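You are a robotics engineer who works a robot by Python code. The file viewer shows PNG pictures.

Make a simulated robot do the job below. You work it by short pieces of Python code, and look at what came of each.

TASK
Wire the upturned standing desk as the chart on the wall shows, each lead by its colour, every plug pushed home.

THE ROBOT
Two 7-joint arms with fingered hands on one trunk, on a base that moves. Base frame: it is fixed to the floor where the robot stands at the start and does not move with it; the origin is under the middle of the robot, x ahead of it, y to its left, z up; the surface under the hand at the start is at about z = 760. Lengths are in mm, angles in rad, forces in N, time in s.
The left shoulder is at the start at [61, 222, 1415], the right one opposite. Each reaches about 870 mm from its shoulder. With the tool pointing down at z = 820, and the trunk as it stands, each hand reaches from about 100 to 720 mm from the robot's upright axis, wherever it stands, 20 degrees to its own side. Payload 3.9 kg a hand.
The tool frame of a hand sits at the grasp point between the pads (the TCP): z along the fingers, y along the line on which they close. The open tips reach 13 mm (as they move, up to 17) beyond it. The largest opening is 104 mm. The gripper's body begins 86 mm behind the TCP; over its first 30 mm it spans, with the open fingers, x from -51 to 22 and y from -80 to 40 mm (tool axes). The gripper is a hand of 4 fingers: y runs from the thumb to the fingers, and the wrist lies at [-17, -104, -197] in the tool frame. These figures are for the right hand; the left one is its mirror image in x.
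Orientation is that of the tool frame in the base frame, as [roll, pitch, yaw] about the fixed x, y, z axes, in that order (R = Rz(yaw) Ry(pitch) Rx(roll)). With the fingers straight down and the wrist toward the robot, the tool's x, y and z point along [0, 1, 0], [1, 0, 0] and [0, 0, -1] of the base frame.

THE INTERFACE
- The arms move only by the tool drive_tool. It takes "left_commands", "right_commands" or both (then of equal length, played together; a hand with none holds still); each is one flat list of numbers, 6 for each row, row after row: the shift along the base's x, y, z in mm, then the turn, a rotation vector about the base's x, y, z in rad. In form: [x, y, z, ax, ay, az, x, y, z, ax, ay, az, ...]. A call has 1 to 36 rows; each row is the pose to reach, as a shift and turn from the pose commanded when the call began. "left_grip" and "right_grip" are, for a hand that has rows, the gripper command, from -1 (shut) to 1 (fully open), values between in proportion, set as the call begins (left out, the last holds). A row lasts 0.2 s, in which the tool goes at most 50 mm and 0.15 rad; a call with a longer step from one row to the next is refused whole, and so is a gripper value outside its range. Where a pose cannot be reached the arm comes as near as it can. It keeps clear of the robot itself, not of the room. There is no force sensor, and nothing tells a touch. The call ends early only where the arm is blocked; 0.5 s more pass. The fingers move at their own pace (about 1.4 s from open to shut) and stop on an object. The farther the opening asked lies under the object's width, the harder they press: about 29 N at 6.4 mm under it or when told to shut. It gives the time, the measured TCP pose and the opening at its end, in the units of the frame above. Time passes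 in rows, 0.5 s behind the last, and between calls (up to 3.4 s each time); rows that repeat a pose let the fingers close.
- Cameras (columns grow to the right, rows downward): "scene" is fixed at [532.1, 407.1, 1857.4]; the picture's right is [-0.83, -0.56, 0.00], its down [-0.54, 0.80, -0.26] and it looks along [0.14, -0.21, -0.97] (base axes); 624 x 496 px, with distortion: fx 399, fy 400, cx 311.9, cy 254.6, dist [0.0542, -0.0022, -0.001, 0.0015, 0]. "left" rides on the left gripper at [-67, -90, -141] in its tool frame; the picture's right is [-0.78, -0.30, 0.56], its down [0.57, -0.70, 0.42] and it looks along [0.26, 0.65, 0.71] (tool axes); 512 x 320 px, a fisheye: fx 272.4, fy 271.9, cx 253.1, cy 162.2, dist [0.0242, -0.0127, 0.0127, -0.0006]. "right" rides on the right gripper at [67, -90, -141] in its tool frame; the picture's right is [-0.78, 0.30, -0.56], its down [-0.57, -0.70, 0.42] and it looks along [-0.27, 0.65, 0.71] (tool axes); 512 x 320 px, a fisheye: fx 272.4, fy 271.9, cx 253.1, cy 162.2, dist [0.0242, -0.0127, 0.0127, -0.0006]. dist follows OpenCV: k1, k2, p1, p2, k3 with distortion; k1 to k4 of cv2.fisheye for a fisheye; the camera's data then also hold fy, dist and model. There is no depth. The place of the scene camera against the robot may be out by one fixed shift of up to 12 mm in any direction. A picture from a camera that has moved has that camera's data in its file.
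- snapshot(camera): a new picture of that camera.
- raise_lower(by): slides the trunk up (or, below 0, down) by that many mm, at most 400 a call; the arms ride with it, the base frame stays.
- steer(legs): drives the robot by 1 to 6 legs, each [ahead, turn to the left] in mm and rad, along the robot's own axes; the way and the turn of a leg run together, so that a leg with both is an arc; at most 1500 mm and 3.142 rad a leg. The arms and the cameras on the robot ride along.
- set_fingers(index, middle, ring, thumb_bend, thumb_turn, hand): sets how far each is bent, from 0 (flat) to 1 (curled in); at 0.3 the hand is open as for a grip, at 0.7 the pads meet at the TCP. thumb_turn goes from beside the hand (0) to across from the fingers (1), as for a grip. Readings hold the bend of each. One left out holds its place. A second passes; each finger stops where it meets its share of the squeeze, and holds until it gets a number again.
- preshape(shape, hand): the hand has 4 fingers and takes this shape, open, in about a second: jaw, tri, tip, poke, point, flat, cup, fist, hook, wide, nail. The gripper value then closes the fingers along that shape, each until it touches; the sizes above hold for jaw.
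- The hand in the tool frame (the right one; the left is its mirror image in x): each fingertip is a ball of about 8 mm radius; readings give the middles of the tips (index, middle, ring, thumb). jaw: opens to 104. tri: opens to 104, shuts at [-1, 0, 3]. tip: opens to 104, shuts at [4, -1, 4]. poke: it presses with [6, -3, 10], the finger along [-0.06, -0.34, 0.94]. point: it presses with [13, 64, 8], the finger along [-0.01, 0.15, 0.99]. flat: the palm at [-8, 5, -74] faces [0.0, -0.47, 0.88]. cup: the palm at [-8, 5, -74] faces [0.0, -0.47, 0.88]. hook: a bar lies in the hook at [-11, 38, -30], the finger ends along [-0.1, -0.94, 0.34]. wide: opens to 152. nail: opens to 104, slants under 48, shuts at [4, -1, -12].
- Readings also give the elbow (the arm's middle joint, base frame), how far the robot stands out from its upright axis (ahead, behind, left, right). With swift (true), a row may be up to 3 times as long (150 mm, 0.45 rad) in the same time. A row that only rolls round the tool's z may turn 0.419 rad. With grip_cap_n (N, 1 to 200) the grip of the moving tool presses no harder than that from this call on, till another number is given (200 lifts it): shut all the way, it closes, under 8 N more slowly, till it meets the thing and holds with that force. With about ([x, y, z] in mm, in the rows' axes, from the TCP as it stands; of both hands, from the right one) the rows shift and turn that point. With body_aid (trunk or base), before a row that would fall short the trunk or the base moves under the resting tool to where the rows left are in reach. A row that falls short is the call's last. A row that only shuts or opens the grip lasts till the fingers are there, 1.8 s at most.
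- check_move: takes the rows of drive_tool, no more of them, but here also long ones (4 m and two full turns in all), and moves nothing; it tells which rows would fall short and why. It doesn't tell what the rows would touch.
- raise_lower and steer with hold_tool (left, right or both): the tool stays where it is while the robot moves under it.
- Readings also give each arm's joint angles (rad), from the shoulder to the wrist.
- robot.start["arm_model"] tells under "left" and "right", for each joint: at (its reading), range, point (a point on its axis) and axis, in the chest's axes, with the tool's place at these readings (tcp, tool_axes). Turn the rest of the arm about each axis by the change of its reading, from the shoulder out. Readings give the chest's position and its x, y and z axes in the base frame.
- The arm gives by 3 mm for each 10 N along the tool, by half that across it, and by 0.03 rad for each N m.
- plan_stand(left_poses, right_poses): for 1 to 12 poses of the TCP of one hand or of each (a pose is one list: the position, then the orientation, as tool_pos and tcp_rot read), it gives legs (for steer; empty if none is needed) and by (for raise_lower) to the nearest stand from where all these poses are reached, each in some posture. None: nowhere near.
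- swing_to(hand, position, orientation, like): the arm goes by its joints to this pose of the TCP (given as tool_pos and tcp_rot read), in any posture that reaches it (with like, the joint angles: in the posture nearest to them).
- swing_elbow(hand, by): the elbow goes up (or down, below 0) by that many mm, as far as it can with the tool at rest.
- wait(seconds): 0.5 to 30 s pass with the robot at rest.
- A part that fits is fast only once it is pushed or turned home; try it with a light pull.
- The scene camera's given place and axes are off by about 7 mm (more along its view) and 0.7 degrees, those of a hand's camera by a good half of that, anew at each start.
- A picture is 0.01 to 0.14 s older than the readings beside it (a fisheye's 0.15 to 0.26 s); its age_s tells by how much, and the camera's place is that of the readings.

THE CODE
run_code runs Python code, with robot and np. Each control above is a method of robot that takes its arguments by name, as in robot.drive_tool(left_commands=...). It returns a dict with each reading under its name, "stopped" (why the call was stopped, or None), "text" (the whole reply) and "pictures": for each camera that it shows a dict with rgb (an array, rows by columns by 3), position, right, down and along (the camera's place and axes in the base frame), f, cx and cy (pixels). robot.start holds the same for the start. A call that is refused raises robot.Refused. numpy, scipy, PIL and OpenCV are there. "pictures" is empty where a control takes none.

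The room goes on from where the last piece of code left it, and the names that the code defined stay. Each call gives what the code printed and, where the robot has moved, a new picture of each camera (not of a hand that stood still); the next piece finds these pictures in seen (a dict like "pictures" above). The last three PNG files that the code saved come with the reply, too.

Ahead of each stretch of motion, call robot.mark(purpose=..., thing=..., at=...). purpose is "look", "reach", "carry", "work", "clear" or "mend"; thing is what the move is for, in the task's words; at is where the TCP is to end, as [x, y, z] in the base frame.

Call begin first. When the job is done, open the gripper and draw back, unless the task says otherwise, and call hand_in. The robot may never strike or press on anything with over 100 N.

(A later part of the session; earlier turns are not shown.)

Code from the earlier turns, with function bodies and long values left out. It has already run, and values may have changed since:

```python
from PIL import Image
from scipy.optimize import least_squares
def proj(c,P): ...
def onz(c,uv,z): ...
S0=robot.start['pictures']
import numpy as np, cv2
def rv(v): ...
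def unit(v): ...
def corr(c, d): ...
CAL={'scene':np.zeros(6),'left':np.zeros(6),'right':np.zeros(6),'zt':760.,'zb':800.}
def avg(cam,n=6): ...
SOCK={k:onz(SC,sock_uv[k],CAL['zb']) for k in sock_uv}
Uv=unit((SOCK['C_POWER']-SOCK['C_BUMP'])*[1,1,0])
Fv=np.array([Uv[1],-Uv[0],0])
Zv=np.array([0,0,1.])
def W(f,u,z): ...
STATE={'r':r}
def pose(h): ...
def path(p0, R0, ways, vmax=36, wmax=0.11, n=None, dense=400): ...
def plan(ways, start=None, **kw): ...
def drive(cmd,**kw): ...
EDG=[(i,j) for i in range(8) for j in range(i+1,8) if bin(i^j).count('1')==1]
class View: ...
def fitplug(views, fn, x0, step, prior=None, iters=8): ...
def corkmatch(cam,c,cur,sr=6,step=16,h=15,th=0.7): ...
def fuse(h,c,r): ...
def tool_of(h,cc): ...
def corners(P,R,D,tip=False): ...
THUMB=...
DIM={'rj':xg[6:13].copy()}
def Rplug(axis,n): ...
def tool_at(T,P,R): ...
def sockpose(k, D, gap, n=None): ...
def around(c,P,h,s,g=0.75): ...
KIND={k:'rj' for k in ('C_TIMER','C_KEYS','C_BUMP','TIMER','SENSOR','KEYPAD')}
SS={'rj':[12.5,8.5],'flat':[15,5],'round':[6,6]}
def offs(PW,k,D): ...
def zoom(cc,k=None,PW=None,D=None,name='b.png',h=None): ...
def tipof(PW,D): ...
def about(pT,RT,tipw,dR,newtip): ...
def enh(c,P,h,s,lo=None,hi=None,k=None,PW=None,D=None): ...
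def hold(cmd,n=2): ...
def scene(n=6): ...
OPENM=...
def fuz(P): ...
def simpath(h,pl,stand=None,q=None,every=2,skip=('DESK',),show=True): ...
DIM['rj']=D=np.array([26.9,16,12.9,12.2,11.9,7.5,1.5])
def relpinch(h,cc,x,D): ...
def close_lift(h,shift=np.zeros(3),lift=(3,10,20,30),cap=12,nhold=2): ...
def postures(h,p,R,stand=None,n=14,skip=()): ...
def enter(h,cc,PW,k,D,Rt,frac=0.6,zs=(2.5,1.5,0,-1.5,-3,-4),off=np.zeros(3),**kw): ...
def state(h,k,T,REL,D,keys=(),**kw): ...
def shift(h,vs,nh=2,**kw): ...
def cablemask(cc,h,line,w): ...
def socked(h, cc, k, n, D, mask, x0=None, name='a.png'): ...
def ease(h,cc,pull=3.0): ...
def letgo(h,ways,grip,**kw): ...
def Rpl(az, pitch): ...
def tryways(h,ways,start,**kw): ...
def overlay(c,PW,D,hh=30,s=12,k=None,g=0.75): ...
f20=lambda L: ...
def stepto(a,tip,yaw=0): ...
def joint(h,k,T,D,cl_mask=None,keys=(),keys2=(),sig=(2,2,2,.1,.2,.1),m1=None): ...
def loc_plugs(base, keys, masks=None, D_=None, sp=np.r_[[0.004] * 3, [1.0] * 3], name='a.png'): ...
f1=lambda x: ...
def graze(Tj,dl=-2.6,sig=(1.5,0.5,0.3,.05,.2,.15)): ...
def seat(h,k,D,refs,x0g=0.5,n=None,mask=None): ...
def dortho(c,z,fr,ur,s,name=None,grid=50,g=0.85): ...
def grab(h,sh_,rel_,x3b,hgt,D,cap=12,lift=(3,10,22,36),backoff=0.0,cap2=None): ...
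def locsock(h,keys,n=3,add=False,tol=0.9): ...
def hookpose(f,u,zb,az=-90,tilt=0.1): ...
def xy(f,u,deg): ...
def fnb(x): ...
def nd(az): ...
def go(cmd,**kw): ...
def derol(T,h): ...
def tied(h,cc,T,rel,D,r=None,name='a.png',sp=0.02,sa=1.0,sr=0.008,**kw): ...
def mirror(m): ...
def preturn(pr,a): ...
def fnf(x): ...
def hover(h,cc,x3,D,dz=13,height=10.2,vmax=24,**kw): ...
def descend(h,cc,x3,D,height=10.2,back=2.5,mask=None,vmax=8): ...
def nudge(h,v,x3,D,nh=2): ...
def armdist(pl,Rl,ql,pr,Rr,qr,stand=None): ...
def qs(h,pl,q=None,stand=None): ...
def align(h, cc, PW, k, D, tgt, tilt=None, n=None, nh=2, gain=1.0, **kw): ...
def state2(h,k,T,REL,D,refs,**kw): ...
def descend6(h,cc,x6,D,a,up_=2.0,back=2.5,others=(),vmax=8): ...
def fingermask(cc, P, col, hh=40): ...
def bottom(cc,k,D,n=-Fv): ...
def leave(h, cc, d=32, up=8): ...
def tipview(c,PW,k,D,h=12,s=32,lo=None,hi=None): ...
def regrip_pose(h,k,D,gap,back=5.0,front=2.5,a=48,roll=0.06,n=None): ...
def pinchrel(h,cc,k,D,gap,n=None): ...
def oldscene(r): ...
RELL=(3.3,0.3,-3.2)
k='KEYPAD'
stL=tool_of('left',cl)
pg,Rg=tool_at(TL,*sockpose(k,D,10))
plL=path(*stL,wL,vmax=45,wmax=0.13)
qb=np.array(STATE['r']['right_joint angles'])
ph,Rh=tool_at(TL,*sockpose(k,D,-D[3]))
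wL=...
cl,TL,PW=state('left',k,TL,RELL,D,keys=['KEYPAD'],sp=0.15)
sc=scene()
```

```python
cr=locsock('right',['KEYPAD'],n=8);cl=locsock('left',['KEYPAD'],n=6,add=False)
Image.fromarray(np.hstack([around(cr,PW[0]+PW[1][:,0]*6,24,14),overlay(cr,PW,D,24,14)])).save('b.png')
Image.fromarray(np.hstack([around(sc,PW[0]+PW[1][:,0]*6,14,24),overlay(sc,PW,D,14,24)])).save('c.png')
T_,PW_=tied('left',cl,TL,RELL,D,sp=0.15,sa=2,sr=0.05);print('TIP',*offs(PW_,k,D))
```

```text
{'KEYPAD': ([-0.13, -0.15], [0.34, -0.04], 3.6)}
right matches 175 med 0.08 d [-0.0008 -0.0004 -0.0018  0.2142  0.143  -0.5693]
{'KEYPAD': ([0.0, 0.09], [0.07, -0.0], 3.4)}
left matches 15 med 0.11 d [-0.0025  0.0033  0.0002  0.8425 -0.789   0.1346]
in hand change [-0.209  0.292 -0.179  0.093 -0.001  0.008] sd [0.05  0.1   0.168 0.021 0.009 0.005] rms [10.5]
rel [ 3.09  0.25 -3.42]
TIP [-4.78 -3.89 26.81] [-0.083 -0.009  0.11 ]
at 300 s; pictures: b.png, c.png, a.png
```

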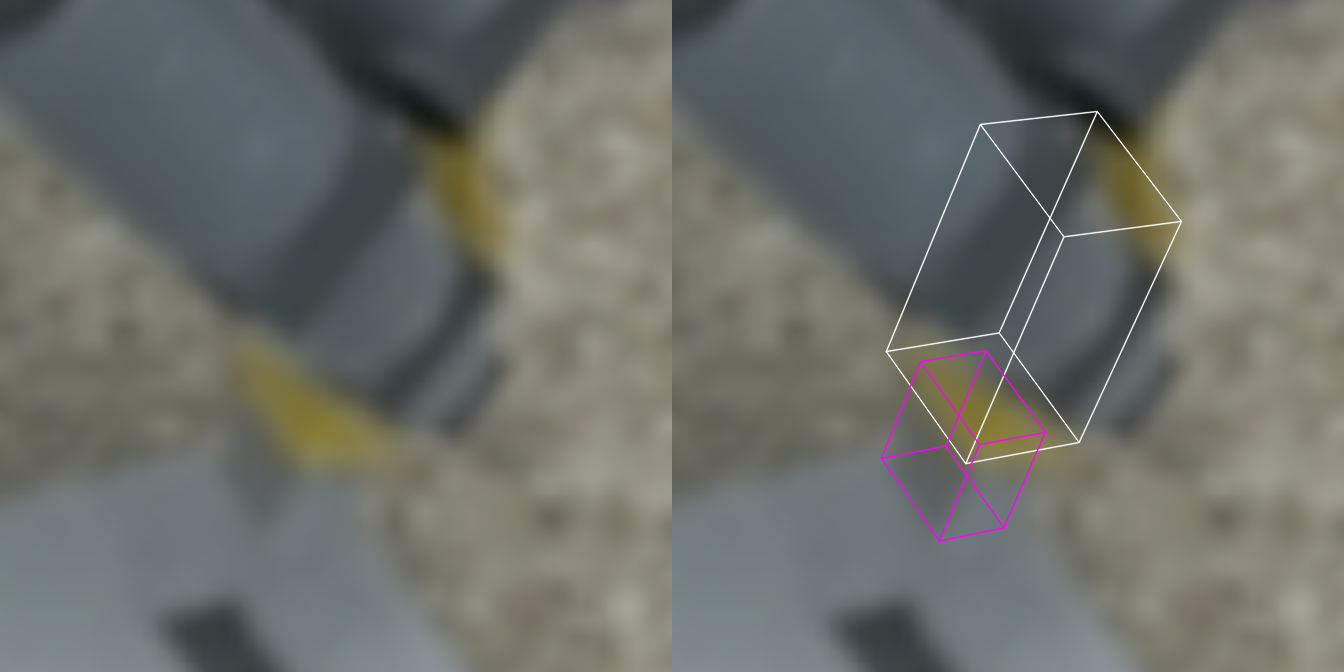

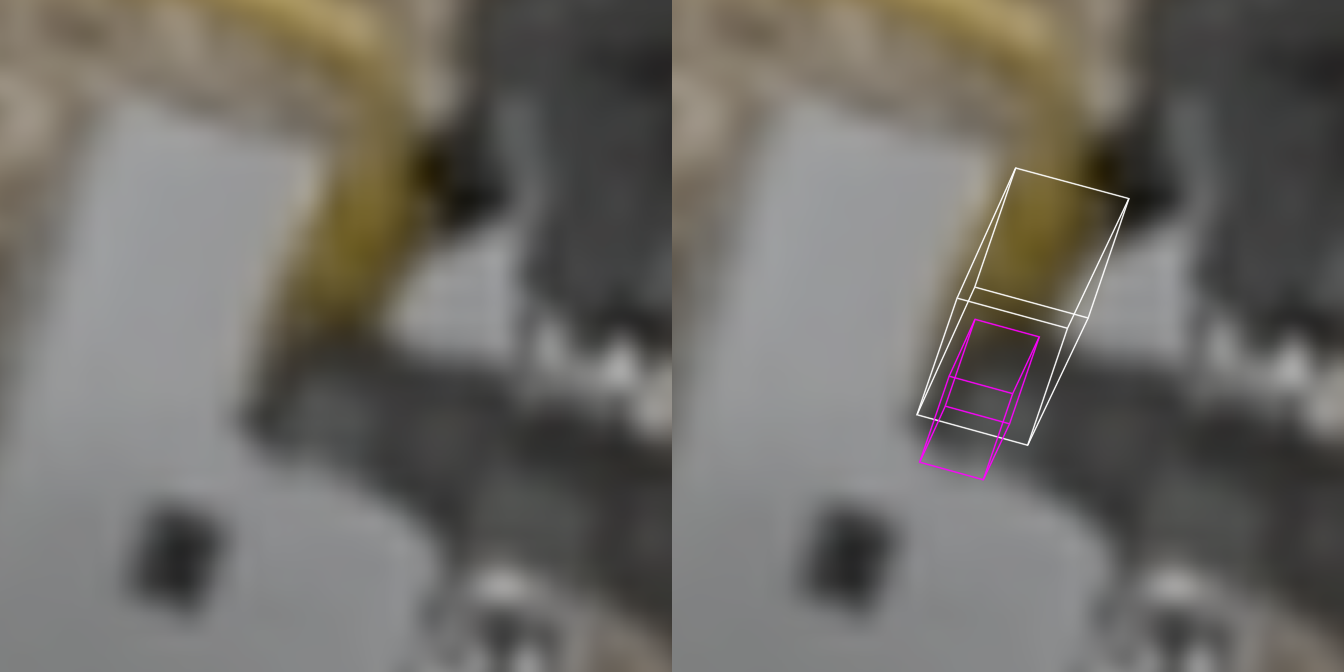

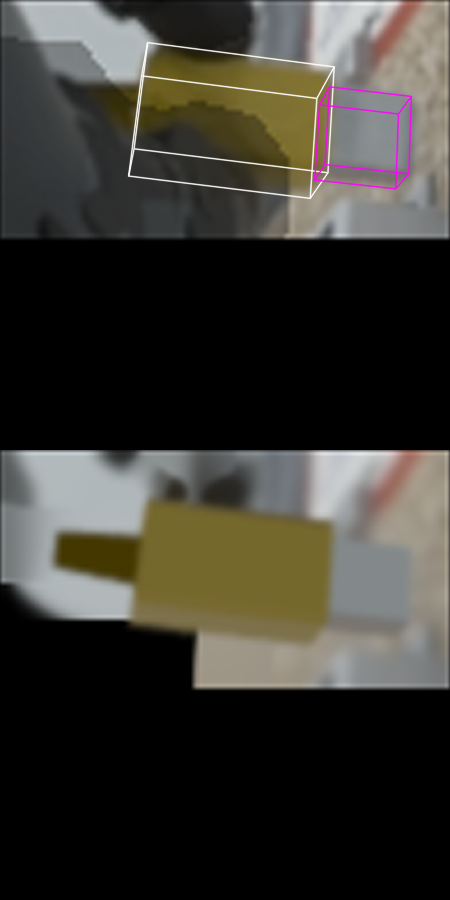

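```python
derol0=derol
def derol(T,h):
    tp=STATE['r'][h+'_fingertips'];yb=unit(np.array(tp[0])-np.array(tp[3]));R=T[1];j=np.abs(R.T@yb).argmax();a=R.T@yb
    ang=np.arctan(a[2]/a[1]) if j==1 else -np.arctan(a[1]/a[2])
    return (T[0],R@rv([ang,0,0]))
T_,PW_=tied('left',cl,TL,RELL,D,sp=0.15,sa=2);print('TIP',*offs(PW_,k,D))
Image.fromarray(np.hstack([overlay(cr,PW,D,24,14),overlay(cr,PW_,D,24,14)])).save('b.png')
Image.fromarray(np.hstack([overlay(sc,PW,D,14,24),overlay(sc,PW_,D,14,24)])).save('c.png')
```

```text
in hand change [-0.143  0.084 -0.141  0.002 -0.022  0.003] sd [0.065 0.087 0.171 0.008 0.013 0.006] rms [12.1]
rel [ 3.08  0.37 -3.41]
TIP [-5.4  -3.74 26.8 ] [-0.104 -0.001  0.101]
at 300 s; pictures: a.png, b.png, c.png
```

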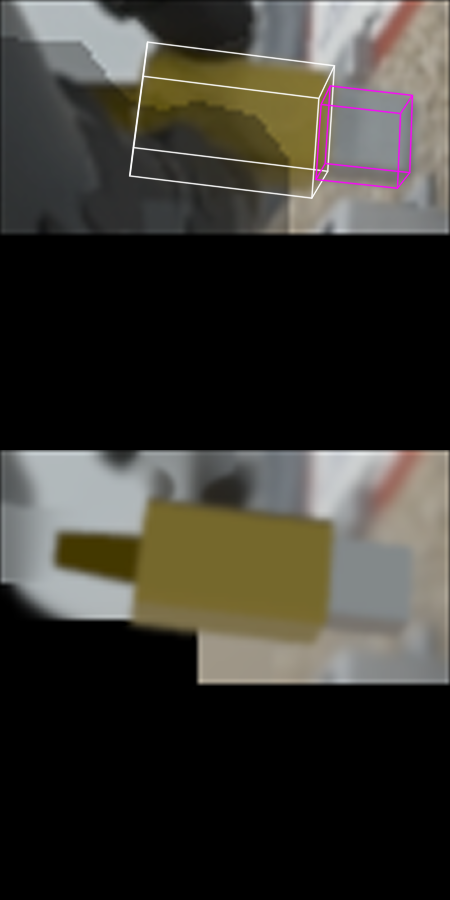

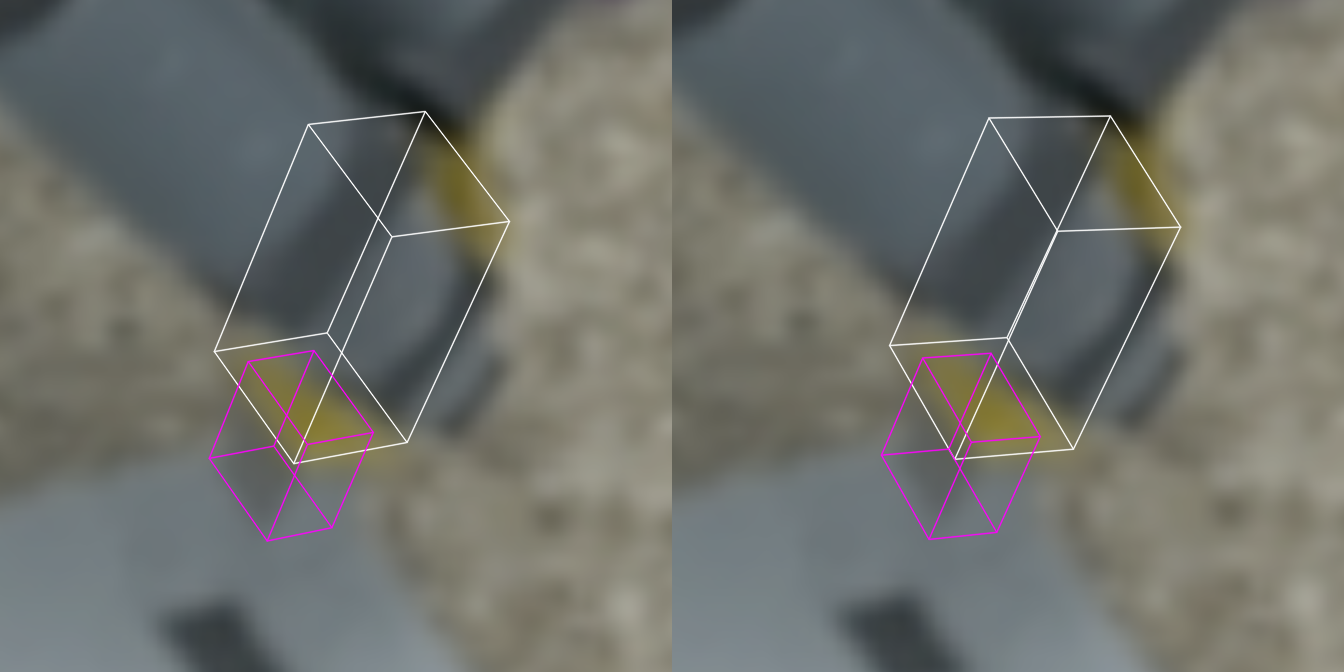

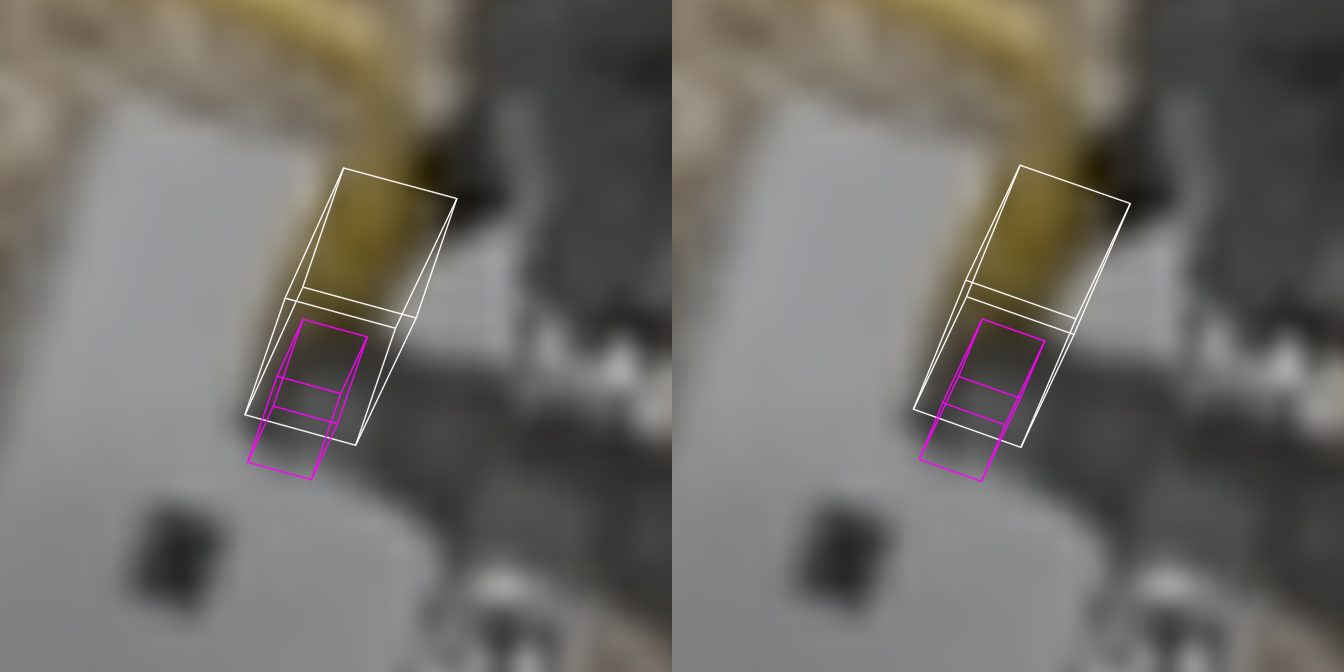

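```python
TL=T_;ph,Rh=tool_at(TL,*sockpose(k,D,-D[3]))
robot.mark(purpose='work',thing='yellow plug into KEYPAD',at=[float(v) for v in ph])
def align(h,cc,PW,k,D,tgt,tilt=None,nh=2,gain=1.0,**kw):
    pT,RT=tool_of(h,cc);tip=tipof(PW,D);o,t=offs(PW,k,D);t=t if tilt is None else np.array(tilt,float)
    ax=unit(t[0]*Fv+t[1]*Uv-Zv);w=np.cross(ax,-Zv)+Zv*t[2];dR=rv(w)
    p2,R2=about(pT,RT,tip,dR,tip+(SOCK[k]+W(*tgt)-tip)*gain);dp=p2-pT
    print('move',np.round(fuz(dp),2),'turn',np.round(fuz(w),3))
    fr=(0.6,1) if np.linalg.norm(dp)<10 else (0.3,0.65,0.9,1)
    rows=[np.r_[dp*f_,w*f_] for f_ in fr]+[np.r_[dp,w]]*nh
    r=drive({h+'_commands':[float(v) for q in rows for v in q]},**kw);STATE['cmd']=(STATE['cmd'][0]+dp,dR@STATE['cmd'][1]);return r
r=align('left',cl,PW_,k,D,(-0.5,-0.3,5.5),tilt=(-0.08,0.0,0.09))
cl,TL,PW=state('left',k,TL,RELL,D,keys=['KEYPAD'],sp=0.03)
cr=locsock('right',[],n=6);Image.fromarray(np.hstack([around(cr,PW[0]+PW[1][:,0]*6,24,14),overlay(cr,PW,D,24,14)])).save('a.png')
```

```text
move [  2.17   3.22 -21.5 ] turn [-0.   -0.08  0.09]
t 301.4 stopped None chest [187.9, 20.9, 1179.2] base [189.0, 19.2, -0.08]
left [551.7, -278.2, 838.3] [ 473.2 -397.4] [2.58, -0.747, 0.845] open 3.1 q [1.047, -0.152, -1.871, 1.426, -0.319, -1.52, 1.175] elbow [496.2, 113.0, 1018.9] tips [-8.3, 9.7, 5.3] [2.9, -15.1, 3.2]
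{'KEYPAD': ([-0.08, -0.59], [-0.51, 0.24], 4.5)}
left matches 9 med 0.22 d [-0.0008  0.0029 -0.0083  0.5206 -1.4916  0.1407]
lag (tool - command) [-2.96 -3.96 -3.31] [-0.007  0.    -0.004]
in hand change [-0.314  0.026 -0.203  0.006  0.009  0.004] sd [0.061 0.082 0.175 0.008 0.011 0.005] rms [11.6]
rel [ 3.02  0.3  -3.38]
TIP [-0.22 -0.77  7.04] [-0.014 -0.02   0.016]
right matches 169 med 0.08 d [-0.0013 -0.0001 -0.002   0.125  -0.1618 -0.4866]
at 302 s; pictures: scene, left, b.png, a.png
```

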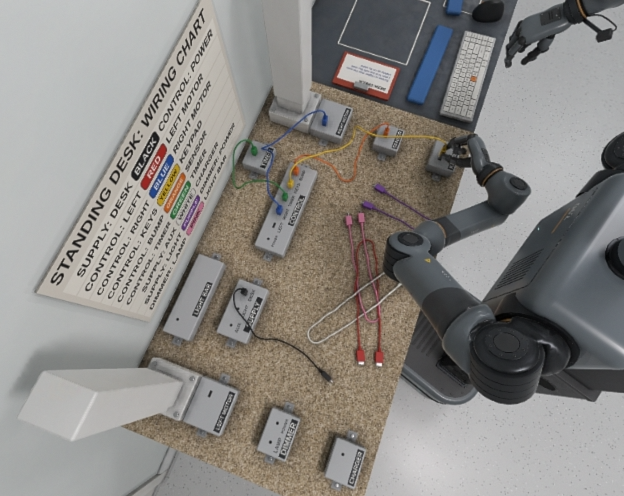

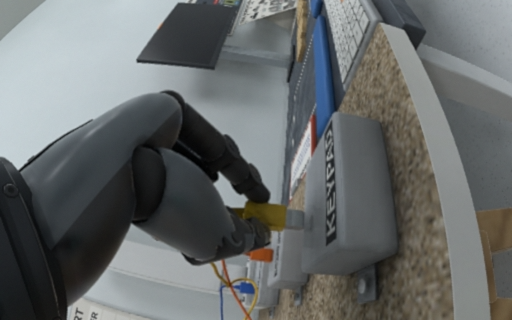

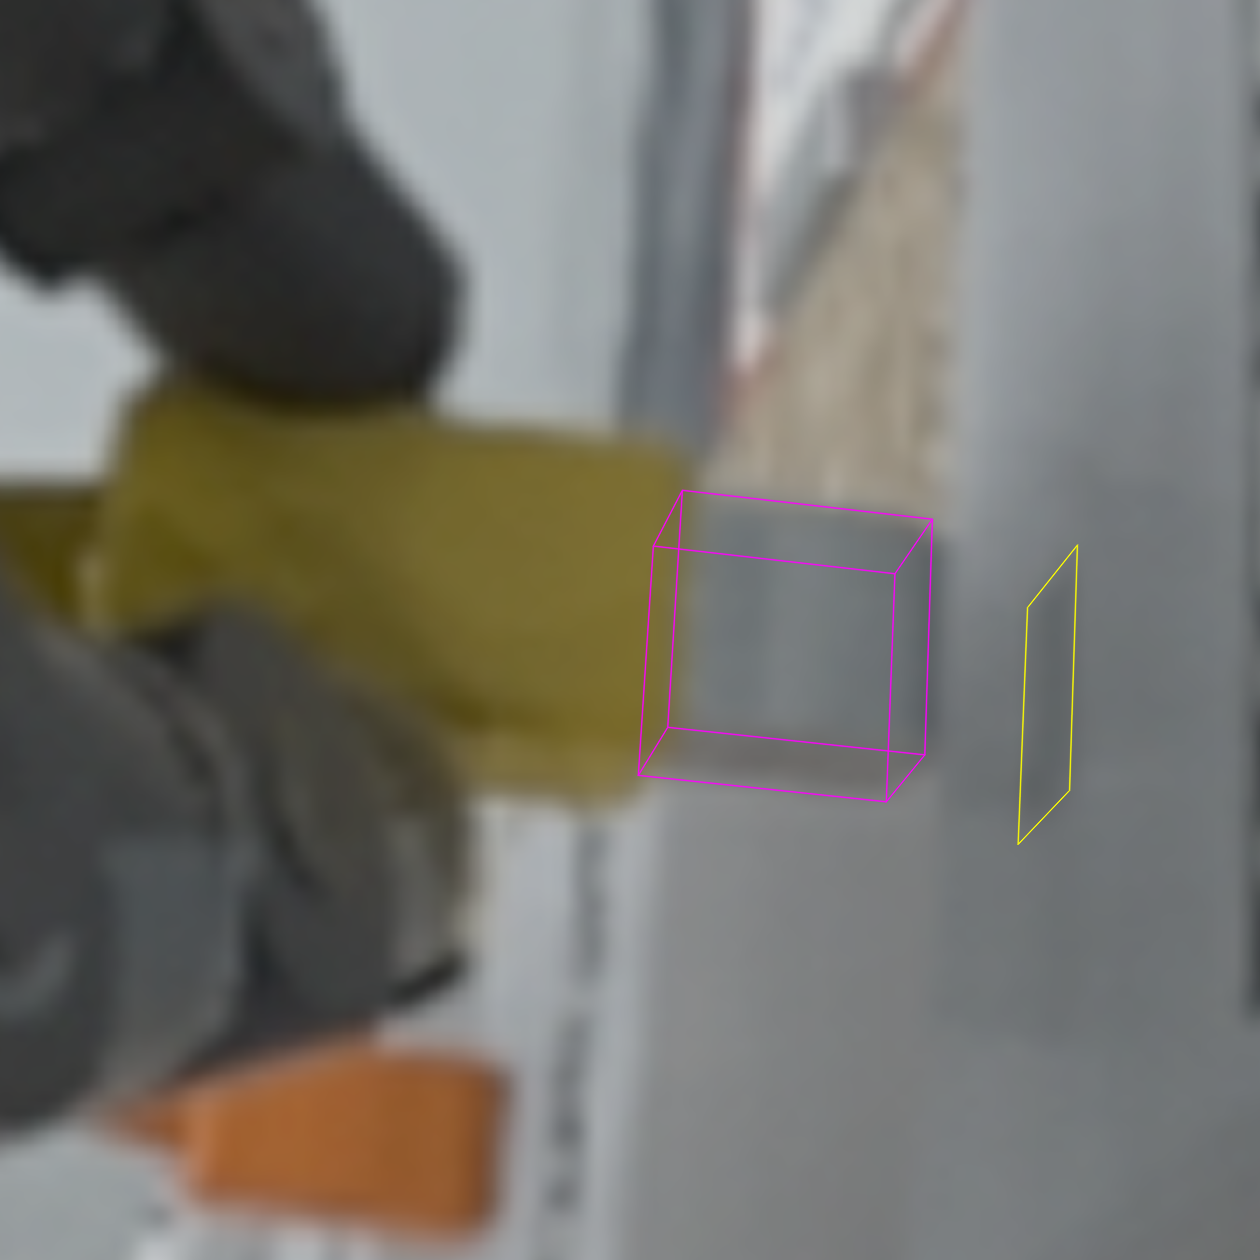

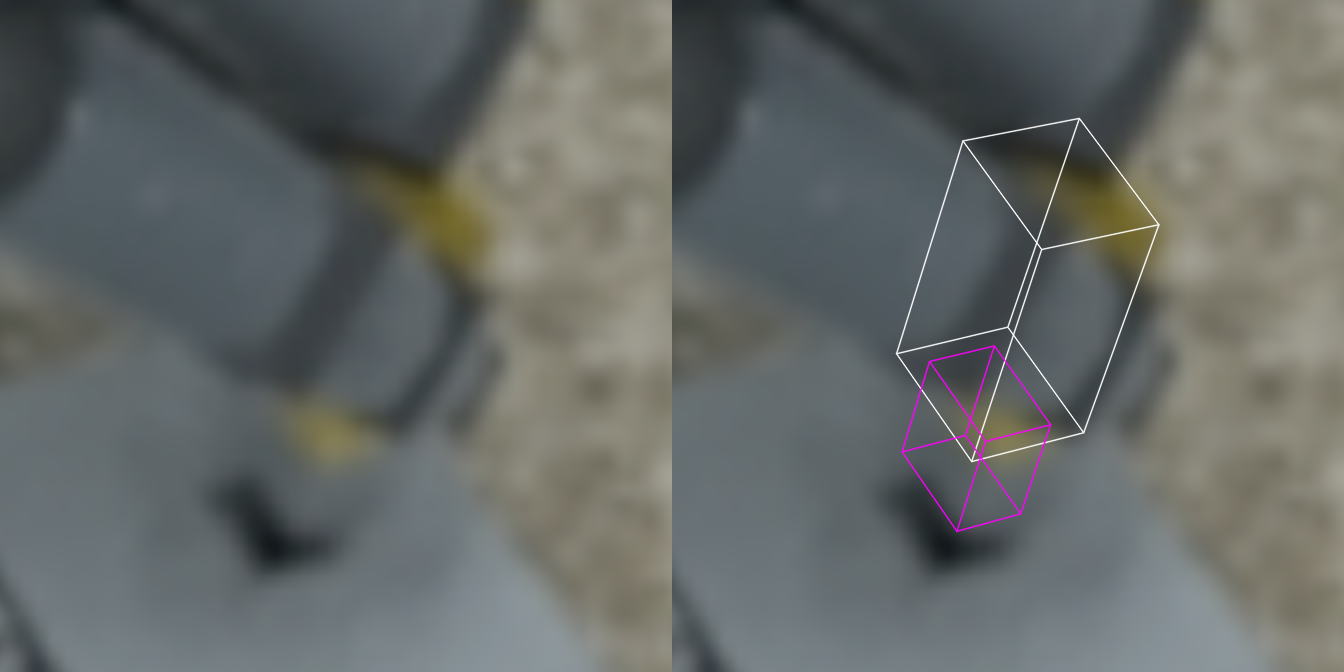

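```python
r=shift('left',[W(-0.2,0.5,-2.4),W(-0.3,0.7,-4.6)],nh=2)
cl,TL,PW=state('left',k,TL,RELL,D,keys=['KEYPAD'],sp=0.02)
c2=loc_plugs(cl,['SENSOR'],OPENM['left'],sp=np.r_[[0.002]*3,[0.4]*3]);T_,PW_=tied('left',c2,TL,RELL,D,sp=0.02,sa=2,name=None);print('TIP',*offs(PW_,k,D))
def sideview(c,PW,k,D,h=14,s=26):
    P=SOCK[k]+Zv*10;u,v=proj(c,P);im=enh(c,P,h,s);im0=im.copy();f=lambda Q:tuple((((proj(c,Q)-[u-h,v-h])*s)*16).astype(int))
    a,b=SS[KIND[k]];Q=[SOCK[k]+Uv*i*a/2+Fv*j*b/2 for i,j in ((-1,-1),(1,-1),(1,1),(-1,1))]
    for i in range(4): cv2.line(im,f(Q[i]),f(Q[(i+1)%4]),(255,255,0),1,cv2.LINE_AA,4)
    for tip in (False,True):
        Q=corners(*PW,D,tip)
        for i,j in EDG: cv2.line(im,f(Q[i]),f(Q[j]),(255,0,255) if tip else (255,255,255),1,cv2.LINE_AA,4)
    return np.hstack([im0,im])
cr=locsock('right',[],n=8);Image.fromarray(sideview(cr,PW,k,D,18,20)).save('a.png');print(proj(cr,SOCK[k]+Fv)-proj(cr,SOCK[k]),proj(cr,SOCK[k]+Uv)-proj(cr,SOCK[k]),proj(cr,SOCK[k]+Zv)-proj(cr,SOCK[k]))
```

```text
t 302.5 stopped None chest [187.8, 20.9, 1179.3] base [189.0, 19.2, -0.08]
left [551.3, -278.1, 834.6] [ 472.8 -397.2] [2.58, -0.747, 0.845] open 3.1 q [0.972, -0.147, -1.84, 1.405, -0.391, -1.494, 1.127] elbow [486.5, 116.6, 1003.0] tips [-8.3, 9.7, 5.3] [2.9, -15.1, 3.2]
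{'KEYPAD': ([-1.57, -0.36], [-1.73, 4.1], 8.3)}
left matches 2 med 2.08 d [ 0.0002 -0.0001 -0.0001  0.1717 -0.1315  0.3492]
lag (tool - command) [-2.55 -4.5  -0.73] [-0.002 -0.006 -0.005]
in hand change [-0.307  0.082 -0.247  0.007 -0.001 -0.003] sd [0.059 0.084 0.172 0.008 0.01  0.005] rms [11.2]
rel [ 2.99  0.37 -3.45]
TIP [ 0.17 -0.44  5.07] [-0.007 -0.012  0.018]
SENSOR [-3.27 -1.25] 5.9
[-0.0022  0.0058 -0.002   0.6983  0.2317 -0.1005]
in hand change [-0.316  0.095 -0.263  0.007  0.002  0.001] sd [0.059 0.083 0.17  0.008 0.01  0.005] rms [11.2]
rel [ 2.99  0.37 -3.46]
TIP [ 0.05 -0.01  3.22] [-0.012 -0.011  0.016]
right matches 170 med 0.08 d [-0.0016  0.0001 -0.0012  0.1233 -0.0055 -0.5069]
[ 0.59398095 -0.17856677] [-0.33155834 -0.47736387] [ 0.15517216 -0.49322502]
at 303 s; pictures: scene, left, b.png, a.png
```

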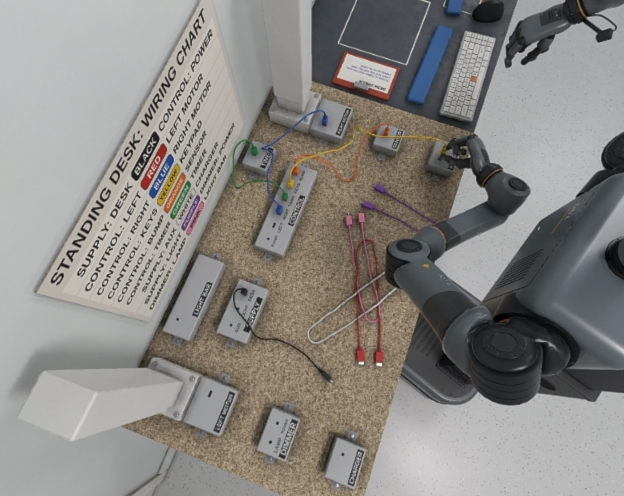

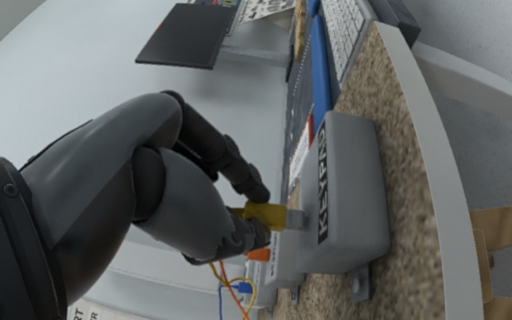

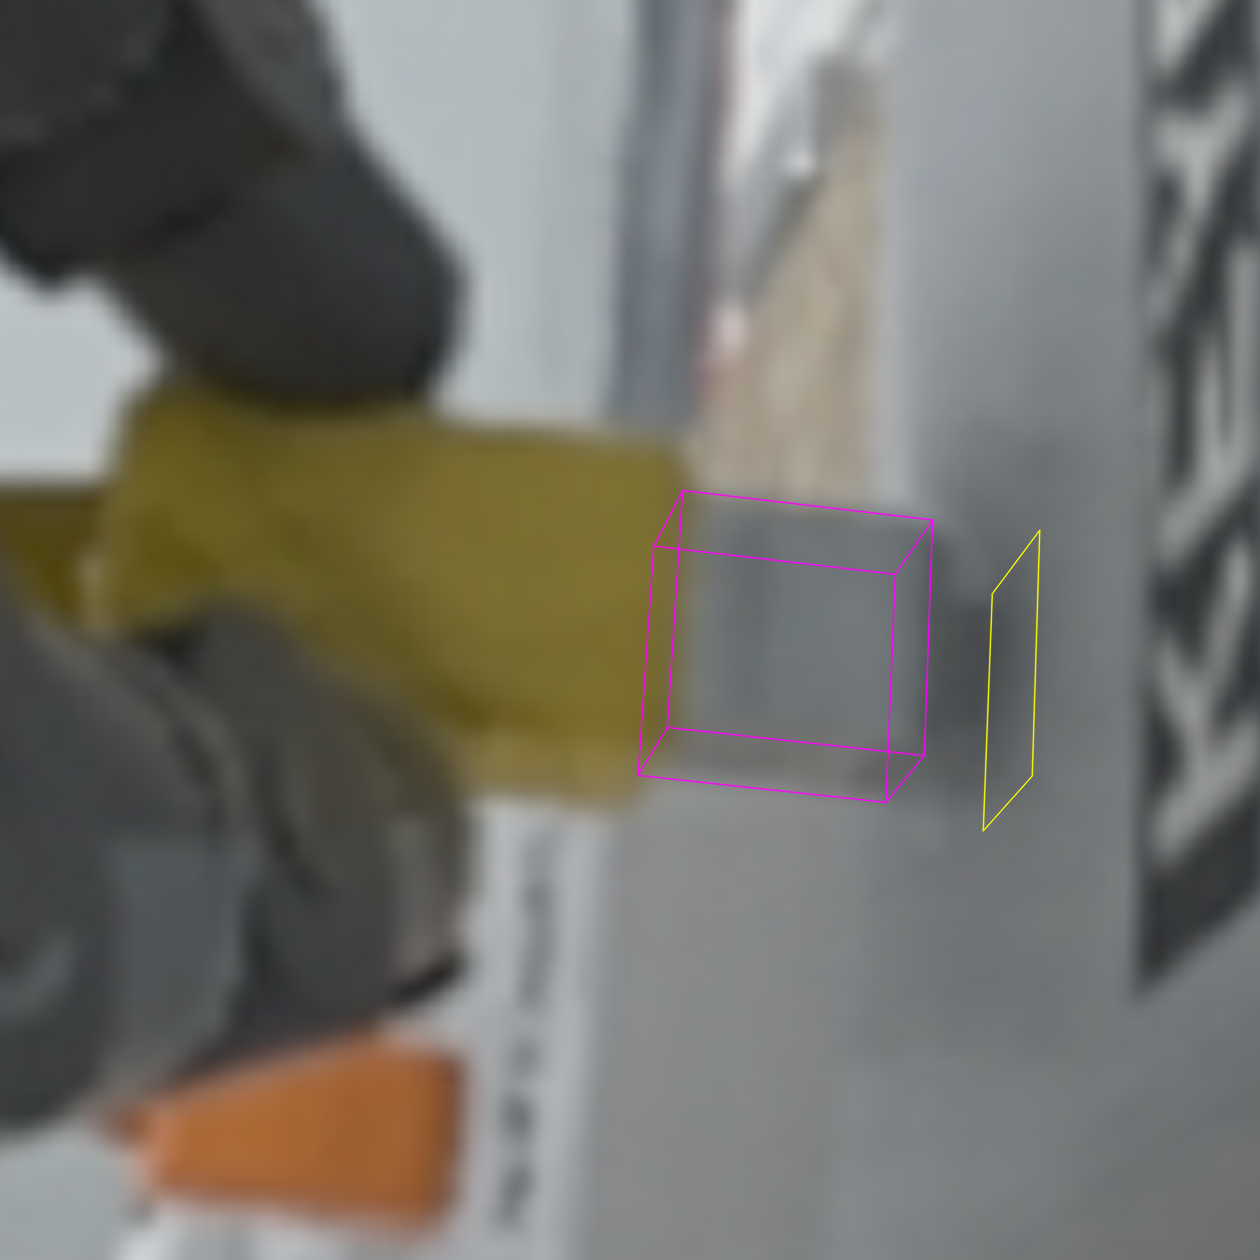

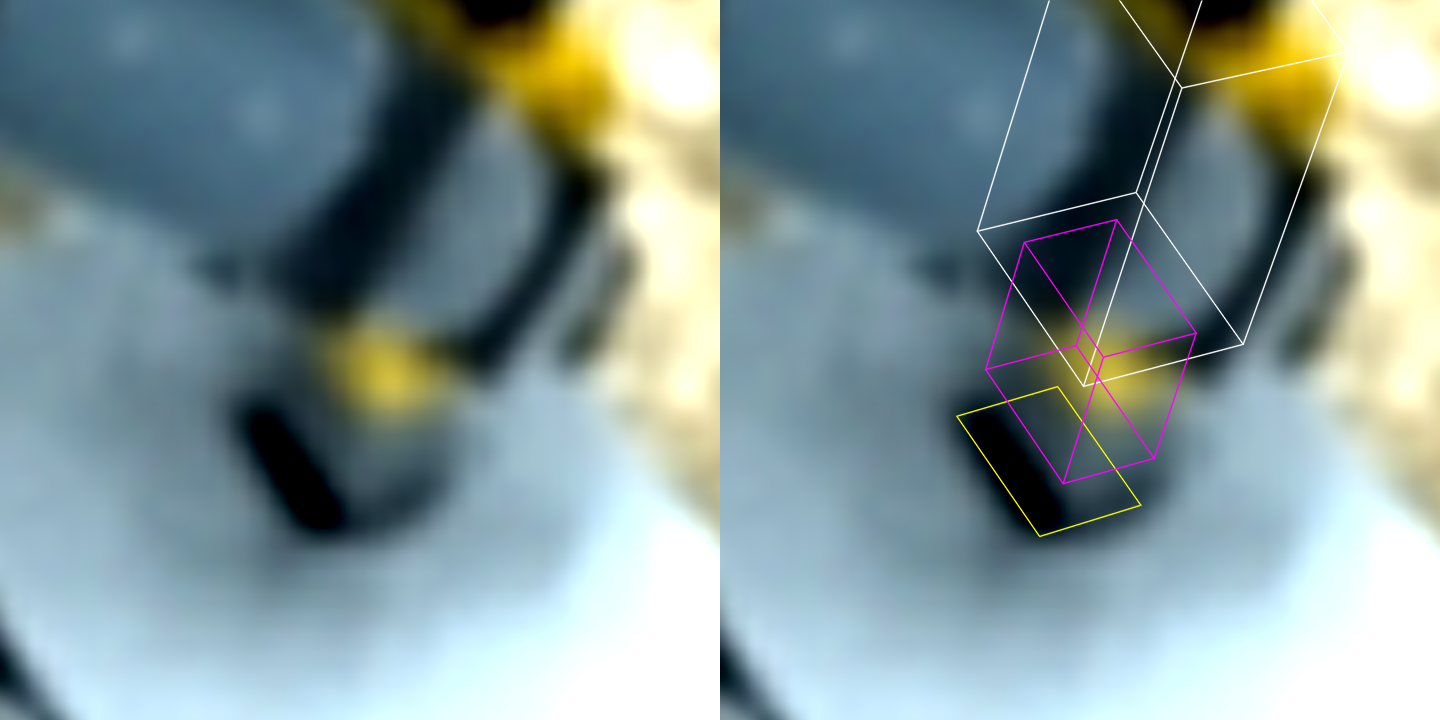

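```python
r=shift('left',[W(-0.8,0.6,-1.4)],nh=2)
def look2(h,d0,n=4,refs=(),socks=None):
    c=fuse(h,avg(h,n),STATE['r']);base=corr(c,CAL[h]);s=corr(S0['scene'],CAL['scene']);d=np.array(d0,float);sp=np.r_[[0.003]*3,[0.8]*3]
    for it,sr in enumerate((6,4,3)):
        suv,uv=corkmatch(h,c,corr(base,d),sr=sr)
        P=onz(s,suv,CAL['zt']) if len(suv) else np.zeros((0,3));Q=[];qv=[]
        for kk in refs:
            Dz=np.array(DIM[KIND[kk]],float);Dz[3]=0.2;P_=SOCK[kk]+Zv*(Dz[0]/2+0.4);R_=Rplug(-Zv,-Fv);cb=corr(base,d);v=View(cb,P_,R_,Dz,mask=THUMB[h],ss=4,pad=8)
            f1=lambda x:(P_+np.array(cb['right'])*x[0]+np.array(cb['down'])*x[1],R_,Dz)
            x_,sd=fitplug([v],lambda x:[f1(x)],np.zeros(2),[.3,.3],iters=5);Q.append(P_);qv.append(proj(cb,f1(x_)[0]))
        def res(d_):
            cc=corr(base,d_);e=(proj(cc,P)-uv).ravel()/0.25 if len(P) else np.zeros(0)
            return np.r_[(d_-np.array(d0)*0.5)/sp,e/(1+(e/2)**2)**0.5,(proj(cc,np.array(Q))-np.array(qv)).ravel()/0.25 if len(Q) else []]
        d=least_squares(res,d,x_scale=sp).x
    cc=corr(base,d);print(h,'matches',len(uv),'med',np.round(np.median(np.abs(proj(cc,P)-uv)),2) if len(P) else None,'d',np.round(d,4));return cc,d
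cl,dK=look2('left',[-0.002,0.005,-0.003,0.7,-0.3,0],refs=['SENSOR'])
TL,PW=tied('left',cl,TL,RELL,D,sp=0.02,sa=2,name=None);print('TIP',*offs(PW,k,D));zoom(cl,k,PW,D)
cr=locsock('right',[],n=8);Image.fromarray(sideview(cr,PW,k,D,18,20)).save('a.png')
```

```text
t 303.2 stopped None chest [187.7, 21.0, 1179.7] base [189.0, 19.2, -0.08]
left [550.1, -278.1, 831.8] [ 471.6 -396.9] [2.58, -0.747, 0.847] open 3.1 q [0.939, -0.145, -1.827, 1.396, -0.424, -1.484, 1.11] elbow [477.9, 118.5, 999.4] tips [-8.3, 9.7, 5.3] [2.9, -15.1, 3.2]
left matches 11 med 0.1 d [-0.0043  0.0032 -0.0032  0.4769 -0.4374  0.1915]
in hand change [-0.301  0.081 -0.243  0.006  0.002  0.002] sd [0.059 0.083 0.169 0.008 0.01  0.005] rms [10.6]
rel [ 3.01  0.35 -3.44]
TIP [-1.06  0.68  1.52] [-0.01  -0.014  0.012]
right matches 170 med 0.08 d [-0.001  -0.0003 -0.0018  0.241  -0.0135 -0.5282]
at 303 s; pictures: scene, b.png, a.png
```

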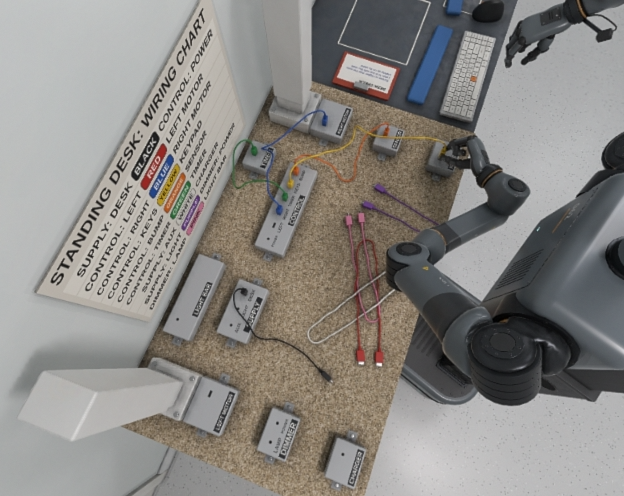

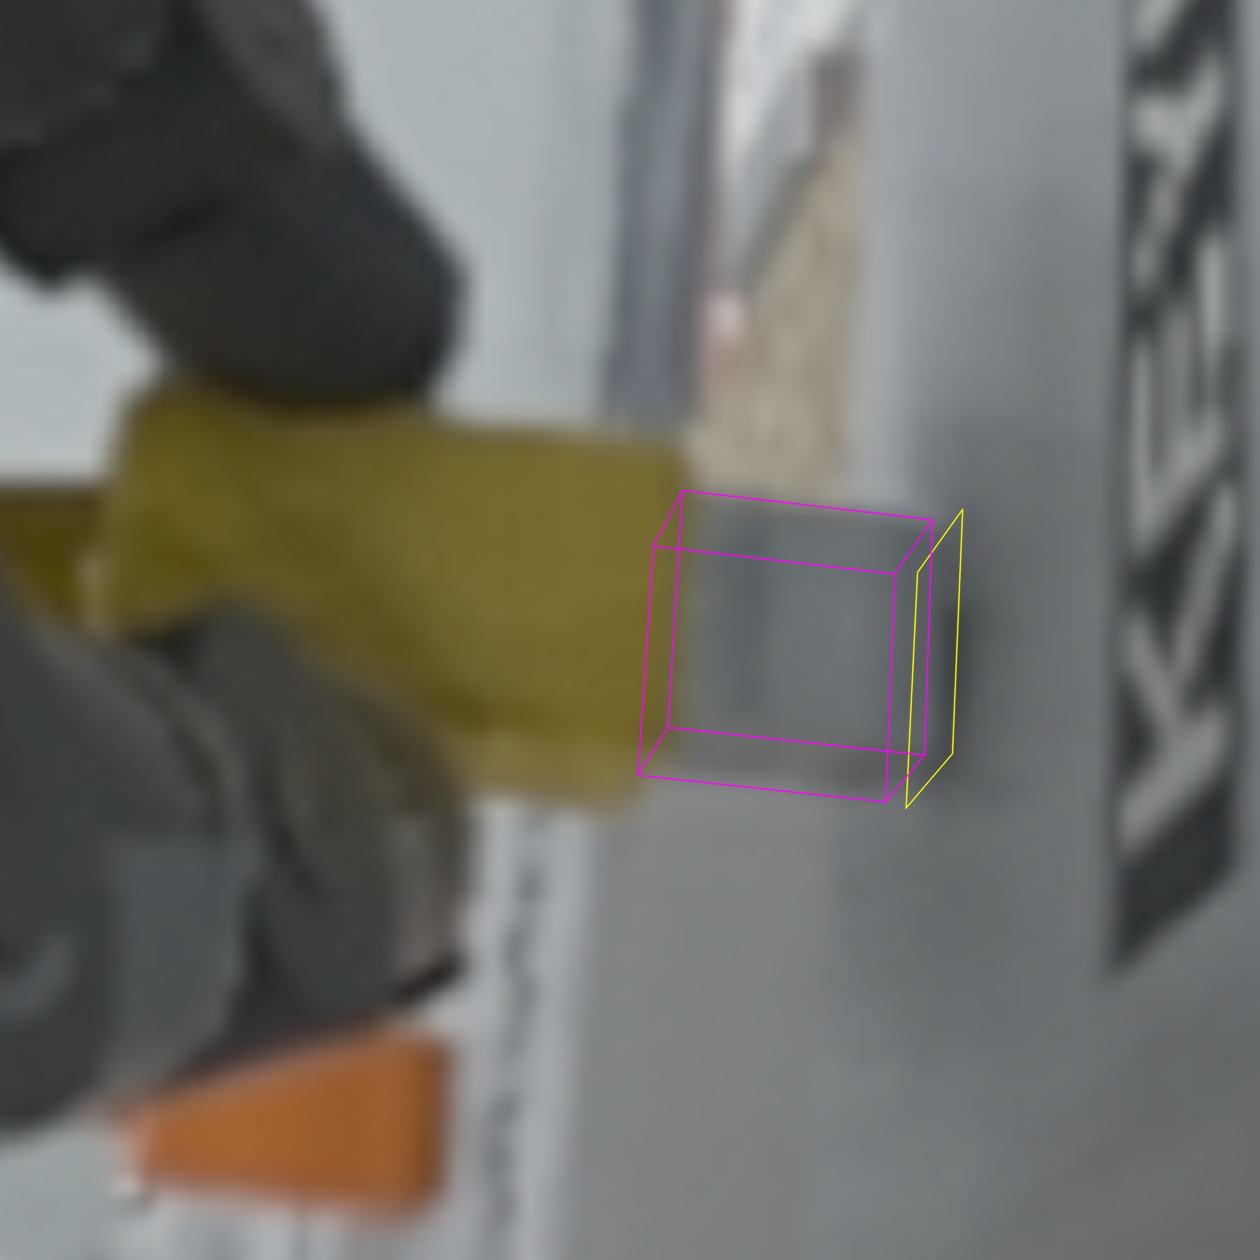

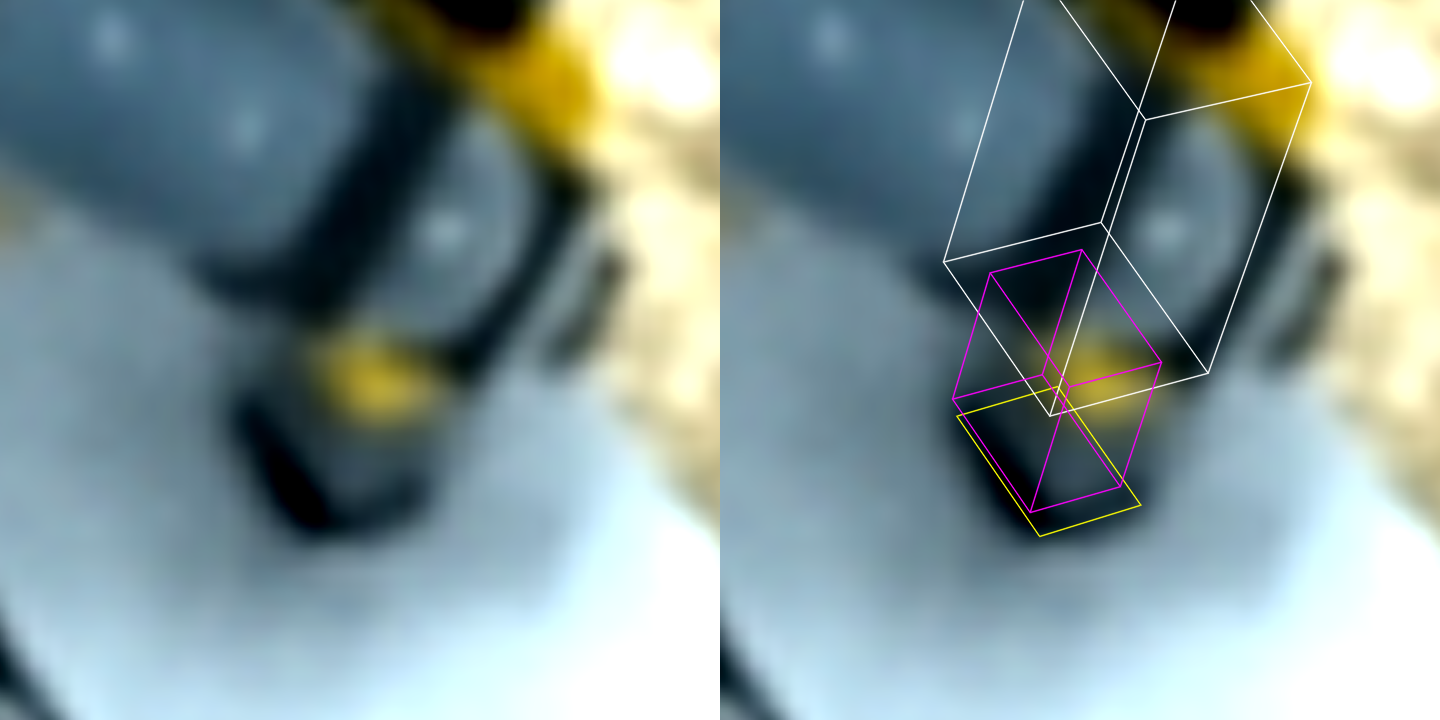

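```python
r=shift('left',[W(0,-0.1,-2),W(0,-0.2,-4),W(0,-0.2,-6)],nh=2)
cl,dK=look2('left',dK,refs=['SENSOR'])
p2,R2=tool_of('left',cl);print('lag',np.round(fuz(p2-STATE['cmd'][0]),2))
TL,PW=tied('left',cl,TL,RELL,D,sp=0.03,sa=2,name=None);print('TIP',*offs(PW,k,D));zoom(cl,k,PW,D)
cr=locsock('right',[],n=8);Image.fromarray(sideview(cr,PW,k,D,18,20)).save('a.png')
```

```text
t 304.7 stopped None chest [188.2, 21.8, 1180.8] base [189.0, 19.2, -0.08]
left [549.4, -277.3, 827.7] [ 471.1 -395.9] [2.575, -0.749, 0.851] open 4.0 q [0.848, -0.143, -1.789, 1.365, -0.513, -1.445, 1.061] elbow [464.0, 126.7, 976.4] tips [-8.3, 9.7, 5.3] [4.5, -12.9, 3.6]
left matches 8 med 0.09 d [-0.0049  0.0031 -0.0027  0.6957 -0.984  -0.07  ]
lag [-3.87 -3.6  -1.74]
in hand change [-0.338 -0.283 -0.253  0.007  0.019 -0.021] sd [0.055 0.074 0.178 0.008 0.011 0.005] rms [10.1]
rel [ 3.03  0.06 -3.4 ]
TIP [-0.56  0.77 -2.47] [0.014 0.004 0.077]
right matches 158 med 0.08 d [-0.001   0.     -0.0016 -0.0111  0.0419 -0.2023]
at 305 s; pictures: scene, left, b.png, a.png
```

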